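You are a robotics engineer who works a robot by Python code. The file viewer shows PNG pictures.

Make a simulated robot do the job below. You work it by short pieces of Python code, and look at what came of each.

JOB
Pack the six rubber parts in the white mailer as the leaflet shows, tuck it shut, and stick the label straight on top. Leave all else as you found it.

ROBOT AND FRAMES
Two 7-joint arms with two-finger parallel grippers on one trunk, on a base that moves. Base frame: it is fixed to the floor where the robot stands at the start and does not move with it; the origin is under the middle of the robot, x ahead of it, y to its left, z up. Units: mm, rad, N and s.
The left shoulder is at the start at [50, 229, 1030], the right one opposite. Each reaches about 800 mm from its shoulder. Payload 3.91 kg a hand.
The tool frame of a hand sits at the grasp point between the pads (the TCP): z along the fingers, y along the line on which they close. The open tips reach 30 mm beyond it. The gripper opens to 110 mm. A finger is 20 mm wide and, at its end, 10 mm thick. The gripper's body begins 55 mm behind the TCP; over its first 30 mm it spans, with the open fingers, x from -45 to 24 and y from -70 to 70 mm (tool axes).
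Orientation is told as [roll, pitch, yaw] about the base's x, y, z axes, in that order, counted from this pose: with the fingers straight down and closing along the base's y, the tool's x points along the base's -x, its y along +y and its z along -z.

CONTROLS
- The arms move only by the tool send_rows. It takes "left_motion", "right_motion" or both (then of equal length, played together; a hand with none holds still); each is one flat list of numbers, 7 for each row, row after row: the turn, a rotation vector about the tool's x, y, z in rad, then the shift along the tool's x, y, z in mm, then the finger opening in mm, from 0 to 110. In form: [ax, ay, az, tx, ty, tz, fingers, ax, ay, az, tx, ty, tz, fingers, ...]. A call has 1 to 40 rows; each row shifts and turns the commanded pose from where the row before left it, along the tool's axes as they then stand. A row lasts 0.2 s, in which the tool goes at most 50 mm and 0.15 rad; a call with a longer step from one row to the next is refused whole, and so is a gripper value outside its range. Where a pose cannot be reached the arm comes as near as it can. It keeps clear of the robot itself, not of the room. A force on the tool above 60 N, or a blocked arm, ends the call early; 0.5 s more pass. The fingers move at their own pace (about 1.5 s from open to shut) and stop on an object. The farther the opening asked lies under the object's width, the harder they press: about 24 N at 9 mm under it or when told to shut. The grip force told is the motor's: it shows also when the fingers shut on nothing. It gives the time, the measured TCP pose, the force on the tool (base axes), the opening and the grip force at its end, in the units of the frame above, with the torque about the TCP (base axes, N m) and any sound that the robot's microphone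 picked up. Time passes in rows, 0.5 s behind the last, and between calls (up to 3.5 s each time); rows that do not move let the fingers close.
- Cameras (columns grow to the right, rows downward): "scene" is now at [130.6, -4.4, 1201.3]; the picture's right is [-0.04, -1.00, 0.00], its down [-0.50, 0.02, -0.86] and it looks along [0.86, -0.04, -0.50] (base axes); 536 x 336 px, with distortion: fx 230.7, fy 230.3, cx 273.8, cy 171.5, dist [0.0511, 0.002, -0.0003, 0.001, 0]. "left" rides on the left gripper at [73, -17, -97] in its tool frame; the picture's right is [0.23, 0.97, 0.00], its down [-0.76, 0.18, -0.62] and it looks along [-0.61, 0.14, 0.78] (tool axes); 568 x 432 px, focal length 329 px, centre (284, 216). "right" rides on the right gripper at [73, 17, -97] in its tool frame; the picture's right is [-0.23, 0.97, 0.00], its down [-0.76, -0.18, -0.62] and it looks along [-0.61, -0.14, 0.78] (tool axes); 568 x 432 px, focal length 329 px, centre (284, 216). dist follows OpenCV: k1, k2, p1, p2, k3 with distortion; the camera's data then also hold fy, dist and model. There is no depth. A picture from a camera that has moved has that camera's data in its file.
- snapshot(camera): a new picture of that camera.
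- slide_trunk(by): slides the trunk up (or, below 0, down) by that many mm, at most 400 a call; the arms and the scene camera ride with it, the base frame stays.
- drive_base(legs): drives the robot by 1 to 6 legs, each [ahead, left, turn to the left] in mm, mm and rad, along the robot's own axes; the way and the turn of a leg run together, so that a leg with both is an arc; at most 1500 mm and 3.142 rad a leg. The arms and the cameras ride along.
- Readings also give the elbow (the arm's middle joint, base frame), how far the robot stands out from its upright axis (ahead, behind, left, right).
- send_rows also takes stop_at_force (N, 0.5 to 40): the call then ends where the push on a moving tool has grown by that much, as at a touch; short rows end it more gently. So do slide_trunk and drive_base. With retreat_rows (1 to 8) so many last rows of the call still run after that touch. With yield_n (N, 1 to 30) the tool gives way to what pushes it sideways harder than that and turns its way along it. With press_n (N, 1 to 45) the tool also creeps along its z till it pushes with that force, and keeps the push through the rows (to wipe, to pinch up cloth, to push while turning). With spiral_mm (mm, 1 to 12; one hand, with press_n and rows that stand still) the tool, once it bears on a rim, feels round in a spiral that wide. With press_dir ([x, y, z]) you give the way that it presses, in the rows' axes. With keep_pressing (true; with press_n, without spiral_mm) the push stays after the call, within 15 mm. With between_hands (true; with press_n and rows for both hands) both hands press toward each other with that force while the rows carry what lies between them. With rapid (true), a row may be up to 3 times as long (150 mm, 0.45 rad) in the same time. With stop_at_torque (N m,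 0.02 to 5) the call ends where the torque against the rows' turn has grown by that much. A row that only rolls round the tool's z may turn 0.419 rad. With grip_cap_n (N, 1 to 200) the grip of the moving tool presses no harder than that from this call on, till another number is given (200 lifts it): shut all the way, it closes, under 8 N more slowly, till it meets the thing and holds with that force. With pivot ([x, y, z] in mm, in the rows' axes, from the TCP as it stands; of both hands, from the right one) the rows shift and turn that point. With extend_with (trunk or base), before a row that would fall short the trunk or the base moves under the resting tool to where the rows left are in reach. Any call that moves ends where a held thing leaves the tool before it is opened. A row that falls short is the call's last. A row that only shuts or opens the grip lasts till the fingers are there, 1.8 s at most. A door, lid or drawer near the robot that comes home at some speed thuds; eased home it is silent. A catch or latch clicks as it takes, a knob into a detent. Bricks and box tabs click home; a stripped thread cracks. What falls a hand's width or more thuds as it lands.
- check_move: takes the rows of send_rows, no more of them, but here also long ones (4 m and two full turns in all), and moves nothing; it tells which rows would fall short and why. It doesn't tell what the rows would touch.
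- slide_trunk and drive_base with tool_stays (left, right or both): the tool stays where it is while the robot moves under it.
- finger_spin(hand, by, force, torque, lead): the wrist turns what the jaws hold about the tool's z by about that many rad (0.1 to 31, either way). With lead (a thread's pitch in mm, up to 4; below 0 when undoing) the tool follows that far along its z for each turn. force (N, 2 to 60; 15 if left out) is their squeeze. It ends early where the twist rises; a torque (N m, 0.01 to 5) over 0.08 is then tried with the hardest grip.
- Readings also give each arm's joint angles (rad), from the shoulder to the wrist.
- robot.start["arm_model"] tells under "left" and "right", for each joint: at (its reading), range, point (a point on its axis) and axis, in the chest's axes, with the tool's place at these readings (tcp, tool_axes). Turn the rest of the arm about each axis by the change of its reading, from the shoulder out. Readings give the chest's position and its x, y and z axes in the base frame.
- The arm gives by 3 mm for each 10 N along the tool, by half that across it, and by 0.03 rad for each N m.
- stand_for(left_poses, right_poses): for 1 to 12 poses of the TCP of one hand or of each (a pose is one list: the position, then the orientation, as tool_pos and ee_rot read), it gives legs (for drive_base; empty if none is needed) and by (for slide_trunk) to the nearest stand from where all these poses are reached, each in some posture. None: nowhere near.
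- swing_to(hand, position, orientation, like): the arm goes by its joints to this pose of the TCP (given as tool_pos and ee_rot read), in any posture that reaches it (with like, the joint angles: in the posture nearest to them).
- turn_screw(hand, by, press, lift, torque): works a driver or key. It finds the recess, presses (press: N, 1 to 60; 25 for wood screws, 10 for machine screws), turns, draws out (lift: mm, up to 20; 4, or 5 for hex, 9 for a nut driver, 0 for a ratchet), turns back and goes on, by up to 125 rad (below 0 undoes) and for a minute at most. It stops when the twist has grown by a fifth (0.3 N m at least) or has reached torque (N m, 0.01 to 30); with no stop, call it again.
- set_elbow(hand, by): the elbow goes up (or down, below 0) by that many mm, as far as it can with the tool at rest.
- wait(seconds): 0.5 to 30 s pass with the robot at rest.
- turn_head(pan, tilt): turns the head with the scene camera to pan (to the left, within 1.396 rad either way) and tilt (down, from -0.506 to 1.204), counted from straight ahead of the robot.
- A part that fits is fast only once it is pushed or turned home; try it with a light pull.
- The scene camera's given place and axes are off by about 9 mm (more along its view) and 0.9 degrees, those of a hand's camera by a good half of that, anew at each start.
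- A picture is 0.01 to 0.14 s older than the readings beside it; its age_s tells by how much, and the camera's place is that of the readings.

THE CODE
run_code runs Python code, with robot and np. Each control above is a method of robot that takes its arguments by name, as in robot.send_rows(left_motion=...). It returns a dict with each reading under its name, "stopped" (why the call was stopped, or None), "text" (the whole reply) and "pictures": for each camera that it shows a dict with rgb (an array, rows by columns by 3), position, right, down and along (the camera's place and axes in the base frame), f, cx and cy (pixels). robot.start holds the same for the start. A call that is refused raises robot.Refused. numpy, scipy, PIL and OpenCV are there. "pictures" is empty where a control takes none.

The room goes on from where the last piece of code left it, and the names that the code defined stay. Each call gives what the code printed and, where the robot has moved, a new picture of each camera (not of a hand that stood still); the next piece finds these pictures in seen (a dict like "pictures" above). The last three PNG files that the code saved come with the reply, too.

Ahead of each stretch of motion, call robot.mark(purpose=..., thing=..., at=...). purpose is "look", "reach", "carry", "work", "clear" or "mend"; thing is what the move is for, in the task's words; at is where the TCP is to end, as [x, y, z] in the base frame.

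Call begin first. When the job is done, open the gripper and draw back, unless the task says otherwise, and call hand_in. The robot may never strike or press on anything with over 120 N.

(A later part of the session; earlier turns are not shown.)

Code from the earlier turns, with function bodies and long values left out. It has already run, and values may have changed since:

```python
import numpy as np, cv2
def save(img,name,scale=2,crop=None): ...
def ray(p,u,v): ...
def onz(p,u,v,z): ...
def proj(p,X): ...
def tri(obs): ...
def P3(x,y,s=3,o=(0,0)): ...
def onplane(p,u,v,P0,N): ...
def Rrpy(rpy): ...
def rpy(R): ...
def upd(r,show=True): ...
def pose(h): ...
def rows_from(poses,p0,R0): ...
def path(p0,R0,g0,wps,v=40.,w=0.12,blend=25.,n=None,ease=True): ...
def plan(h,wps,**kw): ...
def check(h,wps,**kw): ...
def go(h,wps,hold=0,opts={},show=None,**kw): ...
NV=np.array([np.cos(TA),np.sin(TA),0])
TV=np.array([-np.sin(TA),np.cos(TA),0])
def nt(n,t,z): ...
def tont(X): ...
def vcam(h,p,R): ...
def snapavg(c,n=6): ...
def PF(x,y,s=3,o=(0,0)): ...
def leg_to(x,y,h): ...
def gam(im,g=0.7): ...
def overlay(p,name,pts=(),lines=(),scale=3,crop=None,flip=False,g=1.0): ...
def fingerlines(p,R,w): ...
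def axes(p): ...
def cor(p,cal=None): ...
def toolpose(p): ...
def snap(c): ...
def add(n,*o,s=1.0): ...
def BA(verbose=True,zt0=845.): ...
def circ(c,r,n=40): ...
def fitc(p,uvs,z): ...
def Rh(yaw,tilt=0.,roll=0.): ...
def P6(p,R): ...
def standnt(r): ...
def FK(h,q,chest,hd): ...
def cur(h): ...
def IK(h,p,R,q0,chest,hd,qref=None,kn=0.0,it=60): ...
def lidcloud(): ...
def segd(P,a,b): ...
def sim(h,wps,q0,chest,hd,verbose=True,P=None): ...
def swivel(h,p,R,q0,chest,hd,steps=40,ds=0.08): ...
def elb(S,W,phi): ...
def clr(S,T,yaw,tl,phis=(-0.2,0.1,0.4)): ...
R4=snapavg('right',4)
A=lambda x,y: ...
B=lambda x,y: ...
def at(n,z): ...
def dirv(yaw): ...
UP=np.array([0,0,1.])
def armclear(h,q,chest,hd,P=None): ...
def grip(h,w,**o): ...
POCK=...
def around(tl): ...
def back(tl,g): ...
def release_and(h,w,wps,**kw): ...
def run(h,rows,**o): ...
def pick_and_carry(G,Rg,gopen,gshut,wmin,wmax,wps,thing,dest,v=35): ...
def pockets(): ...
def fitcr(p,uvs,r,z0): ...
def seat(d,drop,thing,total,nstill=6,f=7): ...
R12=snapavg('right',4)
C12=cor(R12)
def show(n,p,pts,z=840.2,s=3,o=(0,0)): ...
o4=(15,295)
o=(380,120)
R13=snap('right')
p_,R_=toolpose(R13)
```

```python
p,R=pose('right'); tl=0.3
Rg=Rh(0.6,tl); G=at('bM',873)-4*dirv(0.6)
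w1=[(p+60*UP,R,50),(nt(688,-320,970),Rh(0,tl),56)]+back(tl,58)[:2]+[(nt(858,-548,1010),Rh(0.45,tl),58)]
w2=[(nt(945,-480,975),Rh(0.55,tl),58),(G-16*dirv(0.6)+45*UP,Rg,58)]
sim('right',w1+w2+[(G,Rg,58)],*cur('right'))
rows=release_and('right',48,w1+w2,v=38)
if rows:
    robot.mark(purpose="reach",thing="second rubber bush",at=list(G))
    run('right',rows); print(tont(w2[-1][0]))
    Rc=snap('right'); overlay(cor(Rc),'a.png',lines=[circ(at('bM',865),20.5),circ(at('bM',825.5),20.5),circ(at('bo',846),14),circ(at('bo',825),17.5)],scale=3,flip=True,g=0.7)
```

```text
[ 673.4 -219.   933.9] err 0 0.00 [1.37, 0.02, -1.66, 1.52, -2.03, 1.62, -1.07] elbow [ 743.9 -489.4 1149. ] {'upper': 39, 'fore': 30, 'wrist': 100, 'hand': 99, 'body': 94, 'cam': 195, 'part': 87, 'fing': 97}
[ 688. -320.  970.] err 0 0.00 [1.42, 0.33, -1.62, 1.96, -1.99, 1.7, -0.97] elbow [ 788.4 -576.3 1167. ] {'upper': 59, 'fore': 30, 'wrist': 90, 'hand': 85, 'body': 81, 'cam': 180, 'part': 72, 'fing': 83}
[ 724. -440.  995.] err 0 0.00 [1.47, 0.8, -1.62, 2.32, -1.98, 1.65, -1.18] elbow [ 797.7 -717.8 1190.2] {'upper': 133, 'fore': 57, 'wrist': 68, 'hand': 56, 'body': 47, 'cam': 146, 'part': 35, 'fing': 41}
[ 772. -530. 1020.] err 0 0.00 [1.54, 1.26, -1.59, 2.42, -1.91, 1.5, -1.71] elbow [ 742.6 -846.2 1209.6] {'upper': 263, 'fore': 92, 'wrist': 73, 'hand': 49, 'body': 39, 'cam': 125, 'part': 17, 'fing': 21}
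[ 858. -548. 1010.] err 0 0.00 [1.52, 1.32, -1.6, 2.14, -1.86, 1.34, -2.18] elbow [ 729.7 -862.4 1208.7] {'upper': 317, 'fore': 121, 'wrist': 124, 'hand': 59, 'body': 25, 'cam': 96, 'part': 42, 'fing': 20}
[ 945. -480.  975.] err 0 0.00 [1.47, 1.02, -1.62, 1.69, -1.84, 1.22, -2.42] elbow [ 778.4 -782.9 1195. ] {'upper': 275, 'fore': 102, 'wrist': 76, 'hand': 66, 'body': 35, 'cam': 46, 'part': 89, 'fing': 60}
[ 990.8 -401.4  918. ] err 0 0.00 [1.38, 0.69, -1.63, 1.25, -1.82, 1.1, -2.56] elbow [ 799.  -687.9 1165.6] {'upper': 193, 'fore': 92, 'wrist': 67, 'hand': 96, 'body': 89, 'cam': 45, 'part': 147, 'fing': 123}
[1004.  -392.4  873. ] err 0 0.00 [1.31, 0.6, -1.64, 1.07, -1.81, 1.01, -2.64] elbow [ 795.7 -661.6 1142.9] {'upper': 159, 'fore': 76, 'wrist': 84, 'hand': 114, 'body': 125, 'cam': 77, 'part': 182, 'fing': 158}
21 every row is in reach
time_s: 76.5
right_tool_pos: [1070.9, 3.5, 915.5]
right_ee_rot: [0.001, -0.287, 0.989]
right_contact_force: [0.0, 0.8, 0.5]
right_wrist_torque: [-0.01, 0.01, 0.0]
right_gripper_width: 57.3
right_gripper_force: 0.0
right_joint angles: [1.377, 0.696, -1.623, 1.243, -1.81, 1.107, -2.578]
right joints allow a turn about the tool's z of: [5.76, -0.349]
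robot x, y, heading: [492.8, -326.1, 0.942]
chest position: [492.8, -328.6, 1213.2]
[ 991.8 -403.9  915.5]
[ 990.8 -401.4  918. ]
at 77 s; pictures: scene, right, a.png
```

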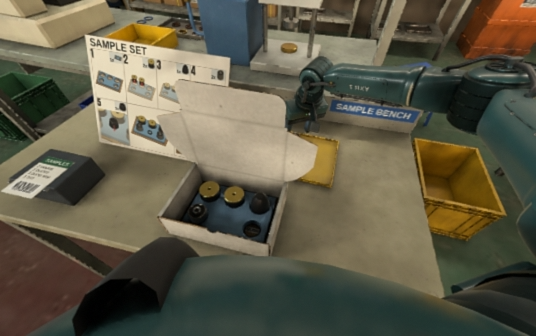

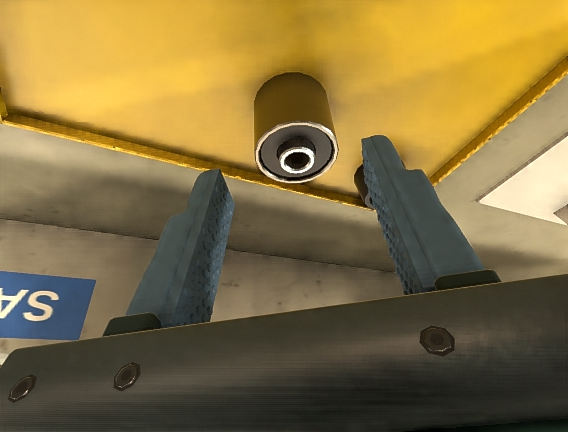

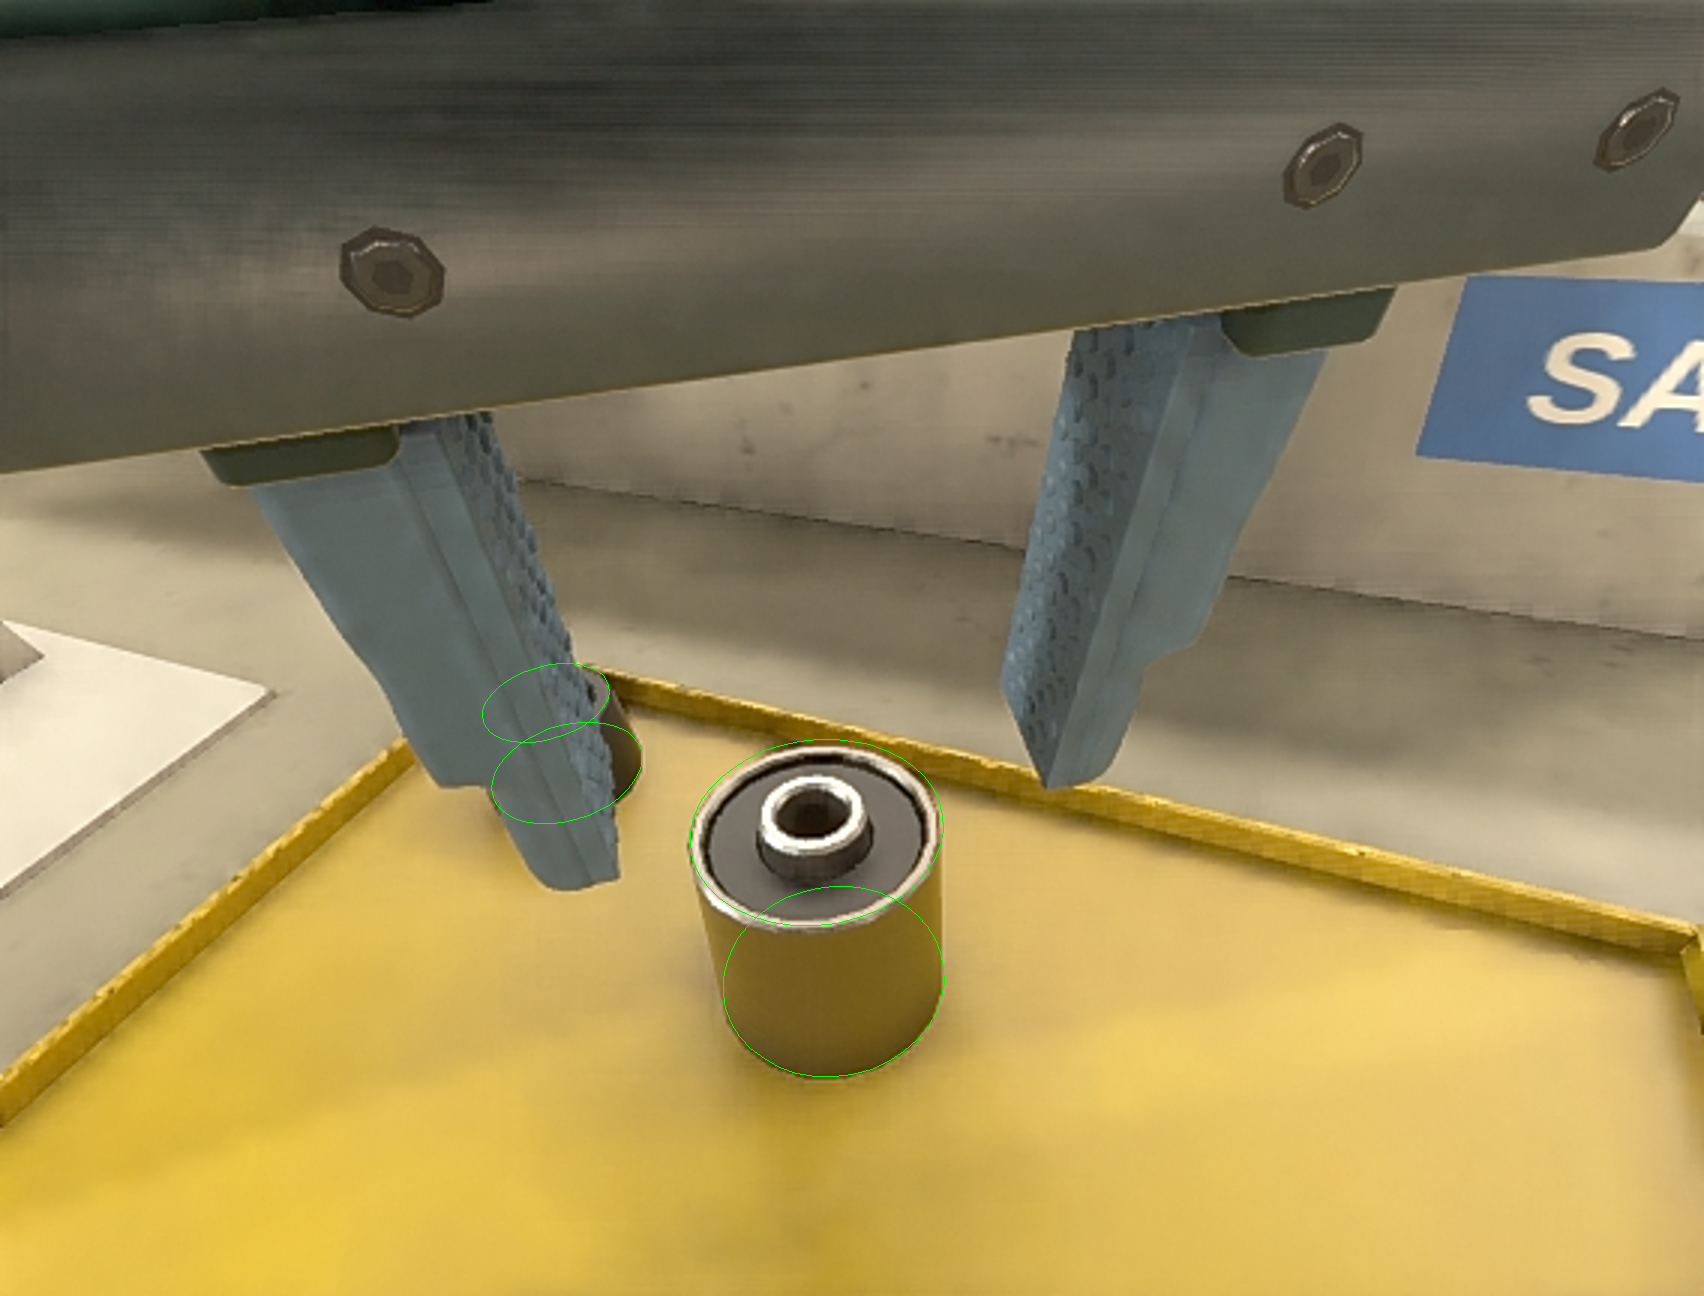

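```python
G=G-1.5*dirv(0.6); Rp=Rh(0,tl); H=POCK['B2']+nt(-3.5,0,873+28)
wps=[(G+50*UP-8*dirv(0.6),Rg,None),(nt(940,-490,980),Rh(0.55,tl),None),(nt(850,-552,1012),Rh(0.45,tl),None)]+around(tl)[2:3]+[(nt(712,-440,995),Rh(0.1,tl),None),(H+58*UP-6*TV+4*NV,Rp,None),(H,Rp,None)]
sim('right',wps,*cur('right'))
Rb=pick_and_carry(G,Rg,56,30,34,44,wps,"second rubber bush",H-28*UP)
R14=snapavg('right',4); C14=cor(R14)
overlay(C14,'a.png',lines=pockets(),scale=3,flip=True,g=0.6)
```

```text
[ 996.1 -397.7  923. ] err 0 0.00 [1.39, 0.68, -1.62, 1.22, -1.81, 1.11, -2.59] elbow [ 799.8 -682.7 1166.1] {'upper': 189, 'fore': 96, 'wrist': 83, 'hand': 113, 'body': 123, 'cam': 76, 'part': 181, 'fing': 156}
[ 940. -490.  980.] err 0 0.00 [1.48, 1.06, -1.61, 1.73, -1.83, 1.23, -2.42] elbow [ 773.6 -793.5 1196.7] {'upper': 218, 'fore': 97, 'wrist': 68, 'hand': 88, 'body': 73, 'cam': 45, 'part': 128, 'fing': 103}
[ 850. -552. 1012.] err 0 0.00 [1.53, 1.35, -1.6, 2.18, -1.86, 1.35, -2.17] elbow [ 724.9 -867.3 1209. ] {'upper': 298, 'fore': 107, 'wrist': 90, 'hand': 67, 'body': 33, 'cam': 57, 'part': 78, 'fing': 52}
[ 772. -530. 1020.] err 0 0.00 [1.54, 1.26, -1.59, 2.42, -1.91, 1.5, -1.71] elbow [ 742.1 -846.3 1209.5] {'upper': 313, 'fore': 123, 'wrist': 120, 'hand': 61, 'body': 28, 'cam': 105, 'part': 36, 'fing': 21}
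[ 712. -440.  995.] err 0 0.00 [1.48, 0.77, -1.62, 2.35, -1.97, 1.67, -1.12] elbow [ 799.3 -709.7 1190.2] {'upper': 222, 'fore': 97, 'wrist': 78, 'hand': 53, 'body': 42, 'cam': 128, 'part': 19, 'fing': 26}
[ 675. -361.  959.] err 0 0.00 [1.4, 0.43, -1.66, 2.12, -2.02, 1.71, -0.89] elbow [ 794.6 -604.2 1161.1] {'upper': 122, 'fore': 66, 'wrist': 83, 'hand': 73, 'body': 66, 'cam': 168, 'part': 59, 'fing': 67}
[ 671. -355.  901.] err 0 0.00 [1.3, 0.39, -1.76, 2.04, -2.16, 1.62, -0.88] elbow [ 786.4 -597.2 1131. ] {'upper': 98, 'fore': 55, 'wrist': 103, 'hand': 100, 'body': 94, 'cam': 195, 'part': 87, 'fing': 98}
at [1001.9 -393.3  871. ] want [1002.7 -393.2  873. ] [-0.5, 0.4, 0.8]
20 every row is in reach
grip 40.5 24.4 [1.0, -0.8, 0.8] None
time_s: 83.1
right_tool_pos: [756.0, -73.0, 902.9]
right_ee_rot: [0.006, -0.297, 0.391]
right_contact_force: [-0.4, 0.2, -1.4]
right_wrist_torque: [-0.01, 0.06, 0.01]
right_gripper_width: 40.5
right_gripper_force: 24.1
right_joint angles: [1.274, 0.394, -1.749, 2.033, -2.185, 1.621, -0.895]
right joints allow a turn about the tool's z of: [4.189, -2.269]
robot x, y, heading: [492.8, -326.1, 0.942]
chest position: [493.9, -329.5, 1219.9]
[ 671. -355.  901.] [ 671.5 -354.9  902.9] {'upper': 100, 'fore': 56, 'wrist': 104, 'hand': 101, 'body': 95, 'cam': 196, 'part': 89, 'fing': 100}
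at 83 s; pictures: scene, right, a.png
```

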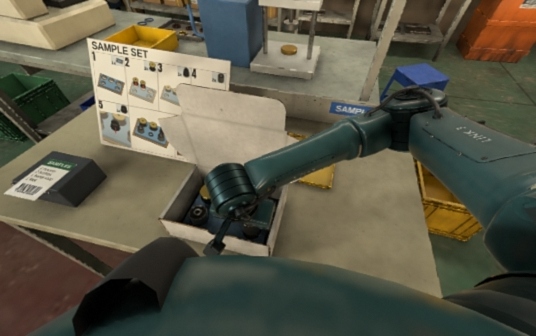

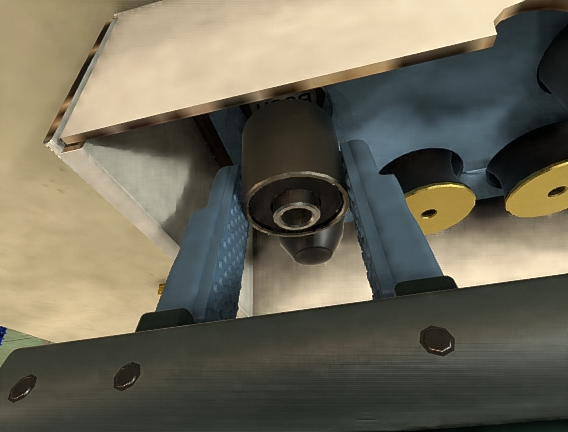

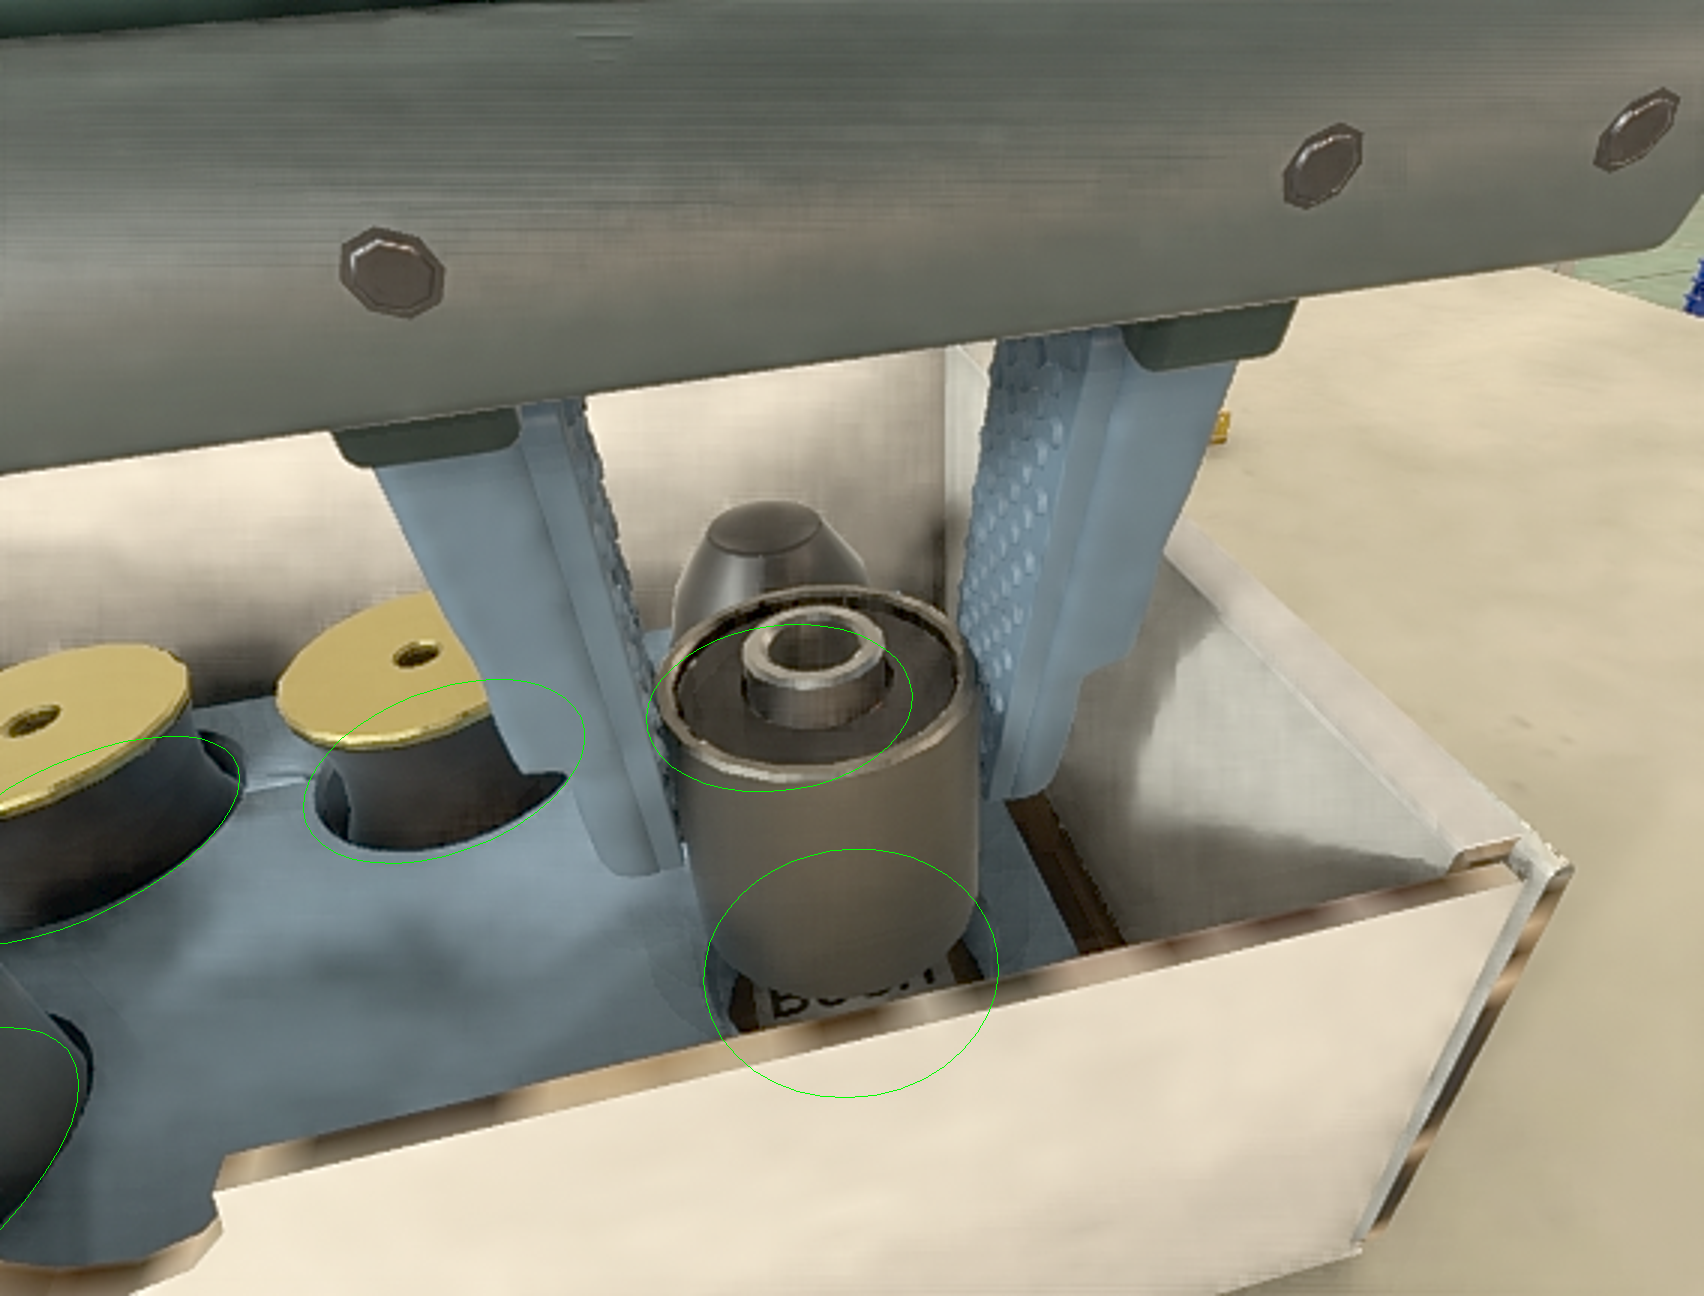

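```python
p14,Rr14=toolpose(R14)
Xh=onplane(C14,*PF(814,645),p14,Rr14[:,1]); print('tube top',Rr14.T@(Xh-p14),tont(Xh))
print('base'); show('base',R14,[(705,925),(740,970),(800,993),(850,992),(920,968),(965,932),(978,900)],Xh[2]-44.5)
for z in(839,840.5,842):
    print(z,'M1',tont(onz(C14,*PF(34,720),z+24.8)),'M2',tont(onz(C14,*PF(416,655),z+24.8)),'ins R',tont(onz(C14,*PF(1080,953),z)),tont(onz(C14,*PF(1003,803),z)))
    show('M2',R14,[(306,800),(330,760),(325,840),(395,858),(480,843),(560,795)],z)
save(gam(R14['rgb'][::-1,::-1],0.5),'a.png',9,(200,260,380,370))
```

```text
tube top [-4.2  0.   3.6] [ 675.5 -354.4  900. ]
base
base [ 678.8 -355.1  855.5] 42.9 [-0.2  0.2  0.2 -0.2 -0.3  0.3 -0. ]
839 M1 [ 746.9 -219.6  863.8] M2 [ 746.9 -286.9  863.8] ins R [ 666.9 -390.1  839. ] [ 701.5 -389.9  839. ]
M2 [ 744.5 -287.1  839. ] 54.8 [ 0.8 -0.7  0.2 -0.5 -0.2  0.4]
840.5 M1 [ 744.4 -221.3  865.3] M2 [ 744.5 -287.6  865.3] ins R [ 665.9 -389.6  840.5] [ 700.  -389.3  840.5]
M2 [ 742.6 -287.7  840.5] 54.1 [ 0.8 -0.7  0.2 -0.5 -0.2  0.3]
842 M1 [ 742.  -223.1  866.8] M2 [ 742.  -288.4  866.8] ins R [ 664.8 -389.   842. ] [ 698.6 -388.8  842. ]
M2 [ 740.6 -288.4  842. ] 53.5 [ 0.8 -0.7  0.2 -0.5 -0.2  0.3]
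at 83 s; pictures: a.png
```

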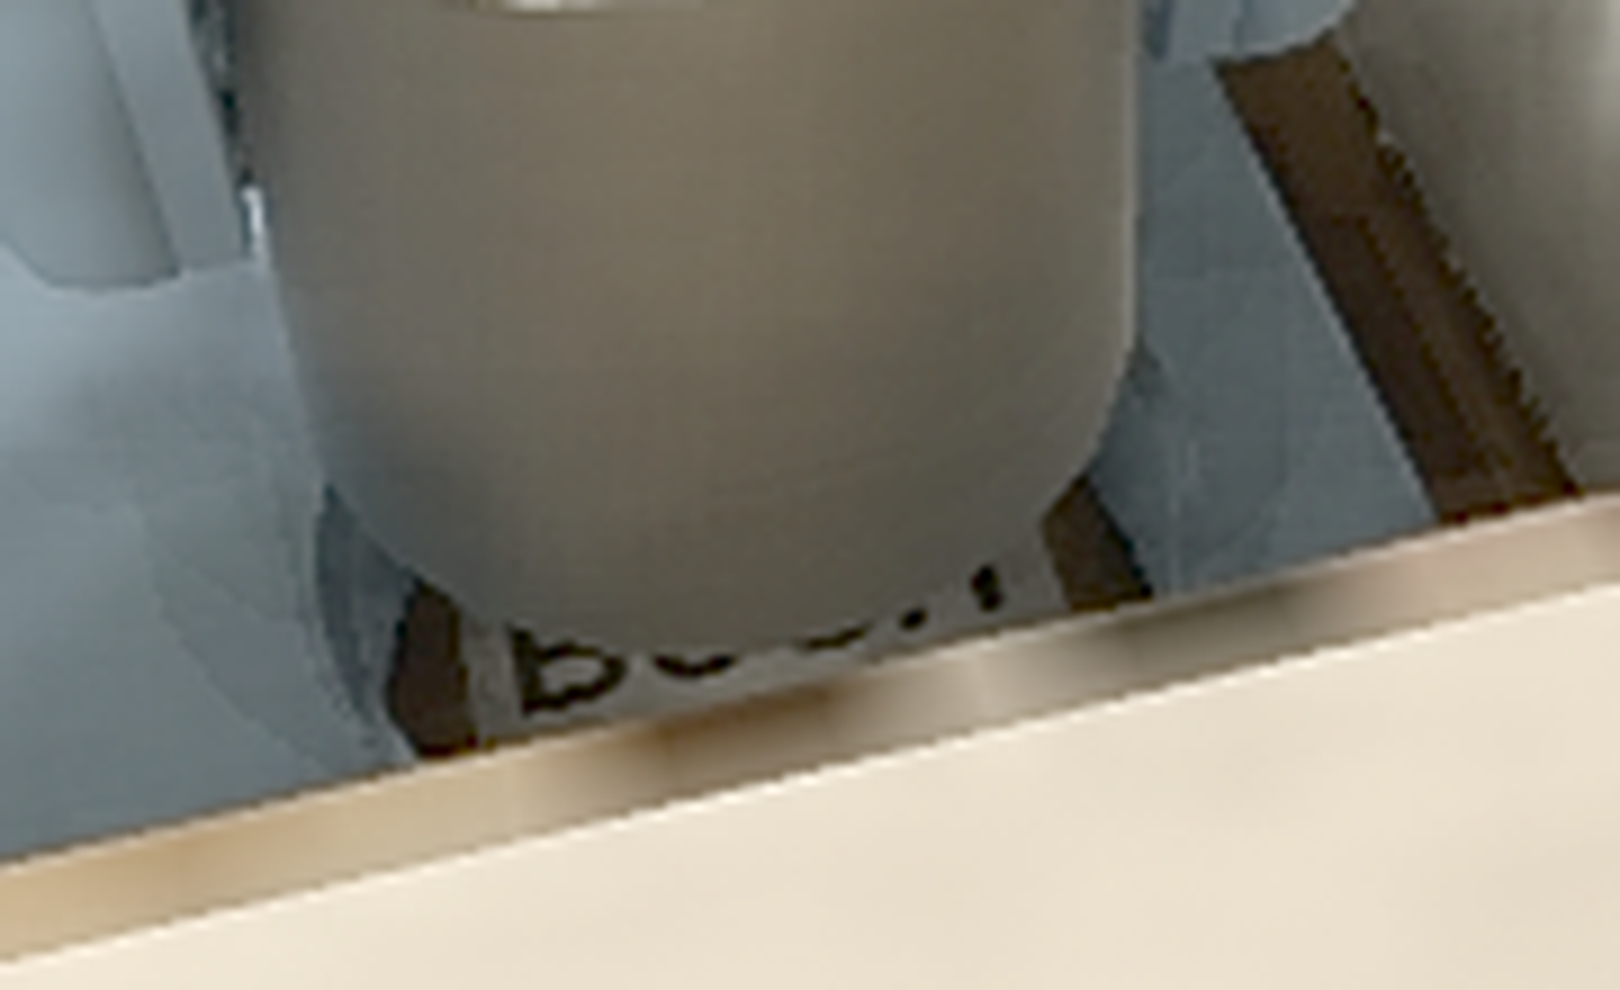

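```python
seat(nt(-0.5,-0.8,0),9,"second rubber bush",30,nstill=7)
R15=snap('right')
save(gam(R15['rgb'][::-1,::-1],0.6),'a.png',2)
p_,R_=toolpose(R15); print('tube top',tont(onplane(cor(R15),*PF(814,645),p_,R_[:,1])))
```

```text
time_s: 85.2
right_tool_pos: [754.8, -74.8, 873.9]
right_ee_rot: [0.004, -0.301, 0.392]
right_contact_force: [0.3, -2.0, 5.4]
right_mean force: [-0.17, -0.39, -0.64]
right_wrist_torque: [-0.08, -0.16, -0.04]
right_gripper_width: 40.5
right_gripper_force: 23.6
right_joint angles: [1.227, 0.382, -1.796, 1.984, -2.251, 1.576, -0.892]
right joints allow a turn about the tool's z of: [4.363, -2.443]
robot x, y, heading: [492.8, -326.1, 0.942]
chest position: [492.7, -329.4, 1219.9]
went [ -1.8  -1.2 -29. ] [ 669.7 -356.1  873.9] None torque nt [-134.8 -117.6  -40. ]
tube top [ 674.8 -353.9  870.2]
at 85 s; pictures: scene, right, a.png
```

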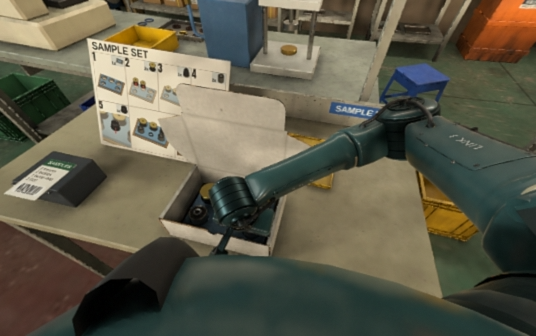

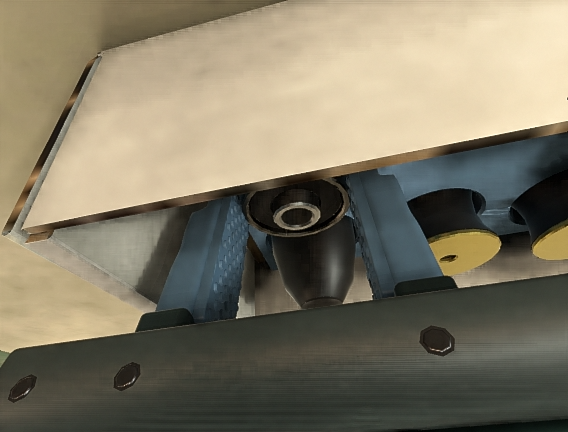

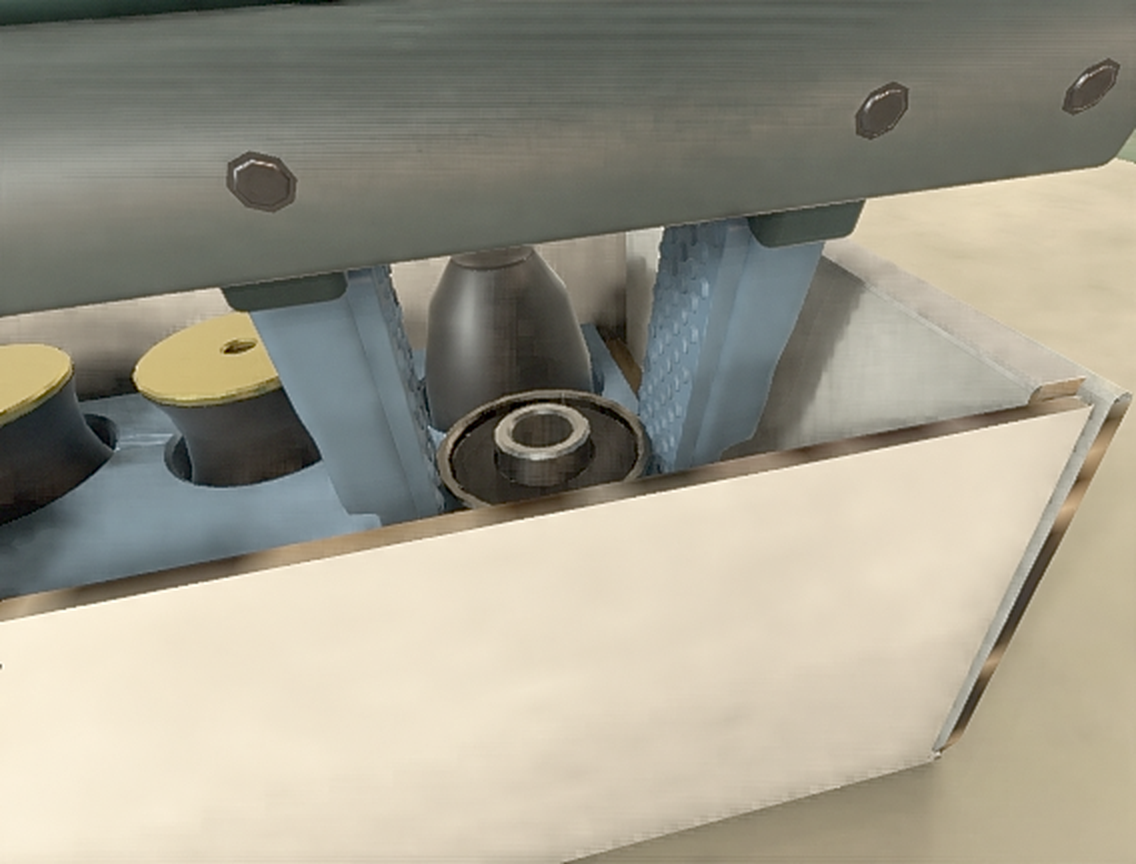

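```python
p,R=pose('right'); tl=0.4
Rg=Rh(0.6,tl); G=at('bo',825+8.5+28.3)-8*dirv(0.6)
w1=[(p+62*UP,R,50),(nt(712,-440,995),Rh(0.1,0.32),52)]+back(0.35,52)[1:2]+[(nt(858,-545,1012),Rh(0.47,0.38),52)]
w2=[(nt(950,-460,970),Rh(0.55,tl),50),(G-18*dirv(0.6)+36*UP,Rg,48)]
sim('right',w1+w2+[(G,Rg,48)],*cur('right'))
check('right',w1+w2+[(G,Rg,48)],v=38)
rows=release_and('right',48,w1+w2,v=38)
if rows:
    robot.mark(purpose="reach",thing="rubber boot",at=list(G))
    run('right',rows); print(tont(w2[-1][0]))
    Rc=snap('right'); overlay(cor(Rc),'a.png',lines=[circ(at('bo',846),14),circ(at('bo',825),17.5)],scale=3,flip=True,g=0.7)
```

```text
[ 669.7 -356.1  935.9] err 0 0.00 [1.33, 0.4, -1.7, 2.08, -2.11, 1.68, -0.89] elbow [ 788.7 -599.6 1146.6] {'upper': 100, 'fore': 58, 'wrist': 107, 'hand': 103, 'body': 97, 'cam': 198, 'part': 91, 'fing': 101}
[ 712. -440.  995.] err 0 0.00 [1.46, 0.77, -1.64, 2.35, -2.02, 1.67, -1.1] elbow [ 798.9 -708.2 1192. ] {'upper': 145, 'fore': 76, 'wrist': 81, 'hand': 69, 'body': 60, 'cam': 159, 'part': 46, 'fing': 54}
[ 772. -530. 1020.] err 0 0.00 [1.53, 1.26, -1.63, 2.45, -2.0, 1.48, -1.68] elbow [ 741.  -847.9 1214.6] {'upper': 261, 'fore': 102, 'wrist': 82, 'hand': 55, 'body': 44, 'cam': 129, 'part': 19, 'fing': 20}
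[ 858. -545. 1012.] err 0 0.00 [1.52, 1.35, -1.63, 2.19, -1.96, 1.27, -2.15] elbow [ 724.4 -868.  1214.5] {'upper': 321, 'fore': 126, 'wrist': 127, 'hand': 60, 'body': 26, 'cam': 96, 'part': 41, 'fing': 18}
[ 950. -460.  970.] err 0 0.00 [1.46, 0.99, -1.66, 1.7, -1.95, 1.11, -2.33] elbow [ 781.  -775.2 1197.4] {'upper': 272, 'fore': 85, 'wrist': 62, 'hand': 58, 'body': 27, 'cam': 33, 'part': 83, 'fing': 52}
[1017.7 -323.4  897.8] err 0 0.00 [1.34, 0.42, -1.64, 0.88, -1.84, 0.95, -2.62] elbow [ 790.5 -603.3 1151. ] {'upper': 115, 'fore': 60, 'wrist': 52, 'hand': 81, 'body': 85, 'cam': 36, 'part': 151, 'fing': 120}
[1032.6 -313.2  861.8] err 0 0.00 [1.27, 0.27, -1.6, 0.57, -1.77, 0.88, -2.8] elbow [ 772.9 -561.3 1128.5] {'upper': 69, 'fore': 29, 'wrist': 99, 'hand': 125, 'body': 145, 'cam': 97, 'part': 211, 'fing': 181}
21 every row is in reach
20 every row is in reach
time_s: 90.1
right_tool_pos: [1065.6, 88.0, 893.4]
right_ee_rot: [0.009, -0.394, 0.983]
right_contact_force: [-0.2, -0.1, 0.8]
right_wrist_torque: [-0.01, 0.01, 0.01]
right_gripper_width: 48.5
right_gripper_force: 0.1
right_joint angles: [1.321, 0.407, -1.614, 0.852, -1.838, 0.956, -2.641]
right joints allow a turn about the tool's z of: [5.76, -0.349]
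robot x, y, heading: [492.8, -326.1, 0.942]
chest position: [493.7, -328.4, 1219.1]
[1019.  -323.7  893.4]
[1017.7 -323.4  897.8]
at 90 s; pictures: scene, right, a.png
```

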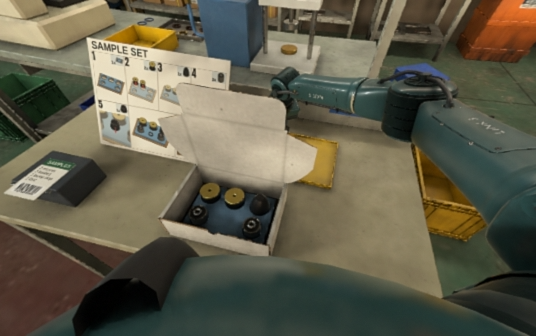

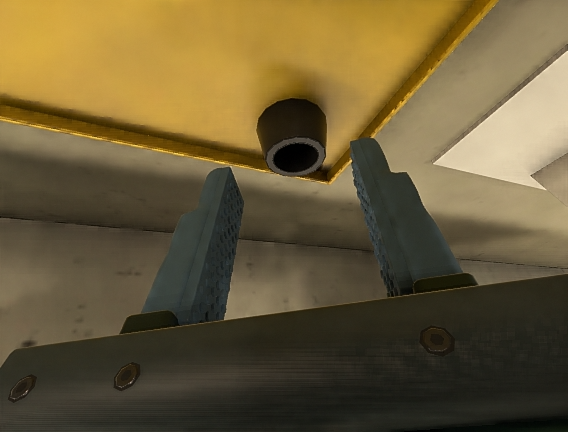

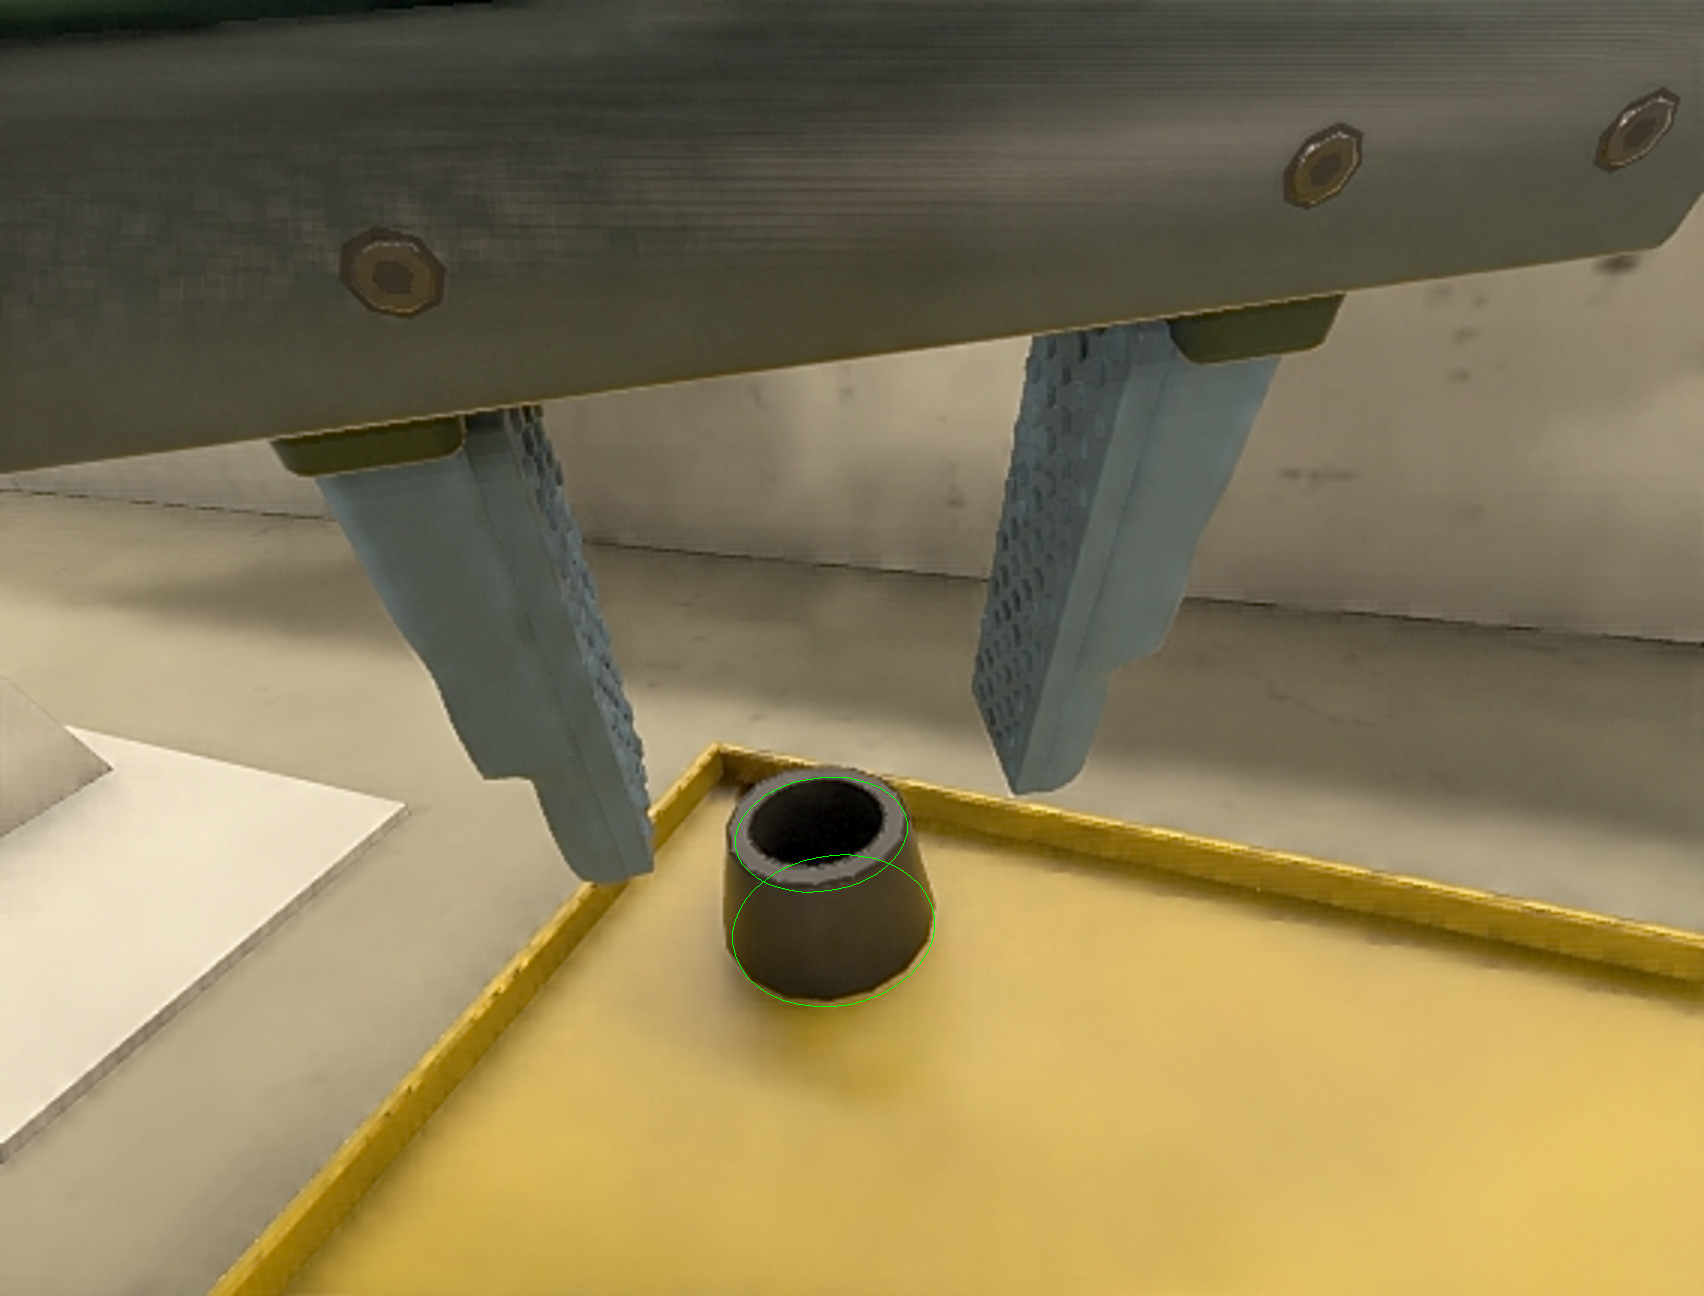

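```python
G=G+0.7*dirv(0.6)+0.6*dirv(0.6+np.pi/2)+0.5*UP; Rp=Rh(0,tl); H=nt(675.5-8,-287.2,877.3+22)
wps=[(G+42*UP-14*dirv(0.6),Rg,None),(nt(955,-460,970),Rh(0.55,tl),None),(nt(852,-545,1016),Rh(0.48,tl),None)]+around(tl)[2:3]+[(nt(718,-435,992),Rh(0.1,tl),None),(H+55*UP-14*TV+8*NV,Rp,None),(H,Rp,None)]
sim('right',wps,*cur('right'))
Rb=pick_and_carry(G,Rg,46,25,27,37,wps,"rubber boot",H-22*UP)
R16=snapavg('right',4); C16=cor(R16)
overlay(C16,'a.png',lines=pockets(),scale=3,flip=True,g=0.6)
```

```text
[1021.3 -320.2  904.3] err 0 0.00 [1.34, 0.41, -1.61, 0.87, -1.84, 0.97, -2.64] elbow [ 791.7 -600.3 1151.7] {'upper': 113, 'fore': 63, 'wrist': 94, 'hand': 121, 'body': 142, 'cam': 93, 'part': 207, 'fing': 177}
[ 955. -460.  970.] err 0 0.00 [1.45, 0.99, -1.65, 1.69, -1.94, 1.11, -2.34] elbow [ 782.5 -774.1 1195.9] {'upper': 153, 'fore': 77, 'wrist': 55, 'hand': 84, 'body': 79, 'cam': 38, 'part': 143, 'fing': 114}
[ 852. -545. 1016.] err 0 0.00 [1.53, 1.37, -1.63, 2.23, -1.97, 1.27, -2.14] elbow [ 721.7 -871.9 1214.3] {'upper': 288, 'fore': 89, 'wrist': 71, 'hand': 59, 'body': 26, 'cam': 35, 'part': 74, 'fing': 47}
[ 772. -530. 1020.] err 0 0.00 [1.52, 1.27, -1.63, 2.48, -2.06, 1.48, -1.64] elbow [ 740.7 -849.5 1212.6] {'upper': 316, 'fore': 130, 'wrist': 127, 'hand': 62, 'body': 29, 'cam': 105, 'part': 36, 'fing': 18}
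[ 718. -435.  992.] err 0 0.00 [1.44, 0.74, -1.66, 2.36, -2.11, 1.71, -1.07] elbow [ 801.  -698.4 1186.5] {'upper': 212, 'fore': 101, 'wrist': 85, 'hand': 55, 'body': 45, 'cam': 130, 'part': 16, 'fing': 22}
[ 675.5 -301.2  954.3] err 0 0.00 [1.36, 0.22, -1.67, 1.91, -2.12, 1.76, -0.91] elbow [ 775.5 -545.3 1153.3] {'upper': 77, 'fore': 46, 'wrist': 93, 'hand': 74, 'body': 66, 'cam': 168, 'part': 51, 'fing': 57}
[ 667.5 -287.2  899.3] err 0 0.00 [1.27, 0.16, -1.75, 1.79, -2.22, 1.67, -0.9] elbow [ 761.2 -531.6 1125.4] {'upper': 49, 'fore': 45, 'wrist': 123, 'hand': 110, 'body': 105, 'cam': 204, 'part': 88, 'fing': 98}
at [1032.3 -311.   861.3] want [1032.8 -312.3  862.3] [-0.2, 0.0, -0.6]
23 every row is in reach
grip 33.2 19.2 [-0.3, -0.2, 0.4] None
time_s: 96.9
right_tool_pos: [727.7, -10.0, 898.5]
right_ee_rot: [0.002, -0.395, 0.385]
right_contact_force: [0.9, -1.0, -0.9]
right_wrist_torque: [-0.02, -0.01, 0.0]
right_gripper_width: 33.1
right_gripper_force: 24.3
right_joint angles: [1.283, 0.162, -1.752, 1.784, -2.211, 1.66, -0.901]
right joints allow a turn about the tool's z of: [4.363, -2.269]
robot x, y, heading: [492.8, -326.1, 0.942]
chest position: [493.7, -328.5, 1218.8]
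[ 667.5 -287.2  899.3] [ 669.3 -285.9  898.5] {'upper': 51, 'fore': 45, 'wrist': 124, 'hand': 111, 'body': 106, 'cam': 205, 'part': 89, 'fing': 99}
at 97 s; pictures: scene, right, a.png
```

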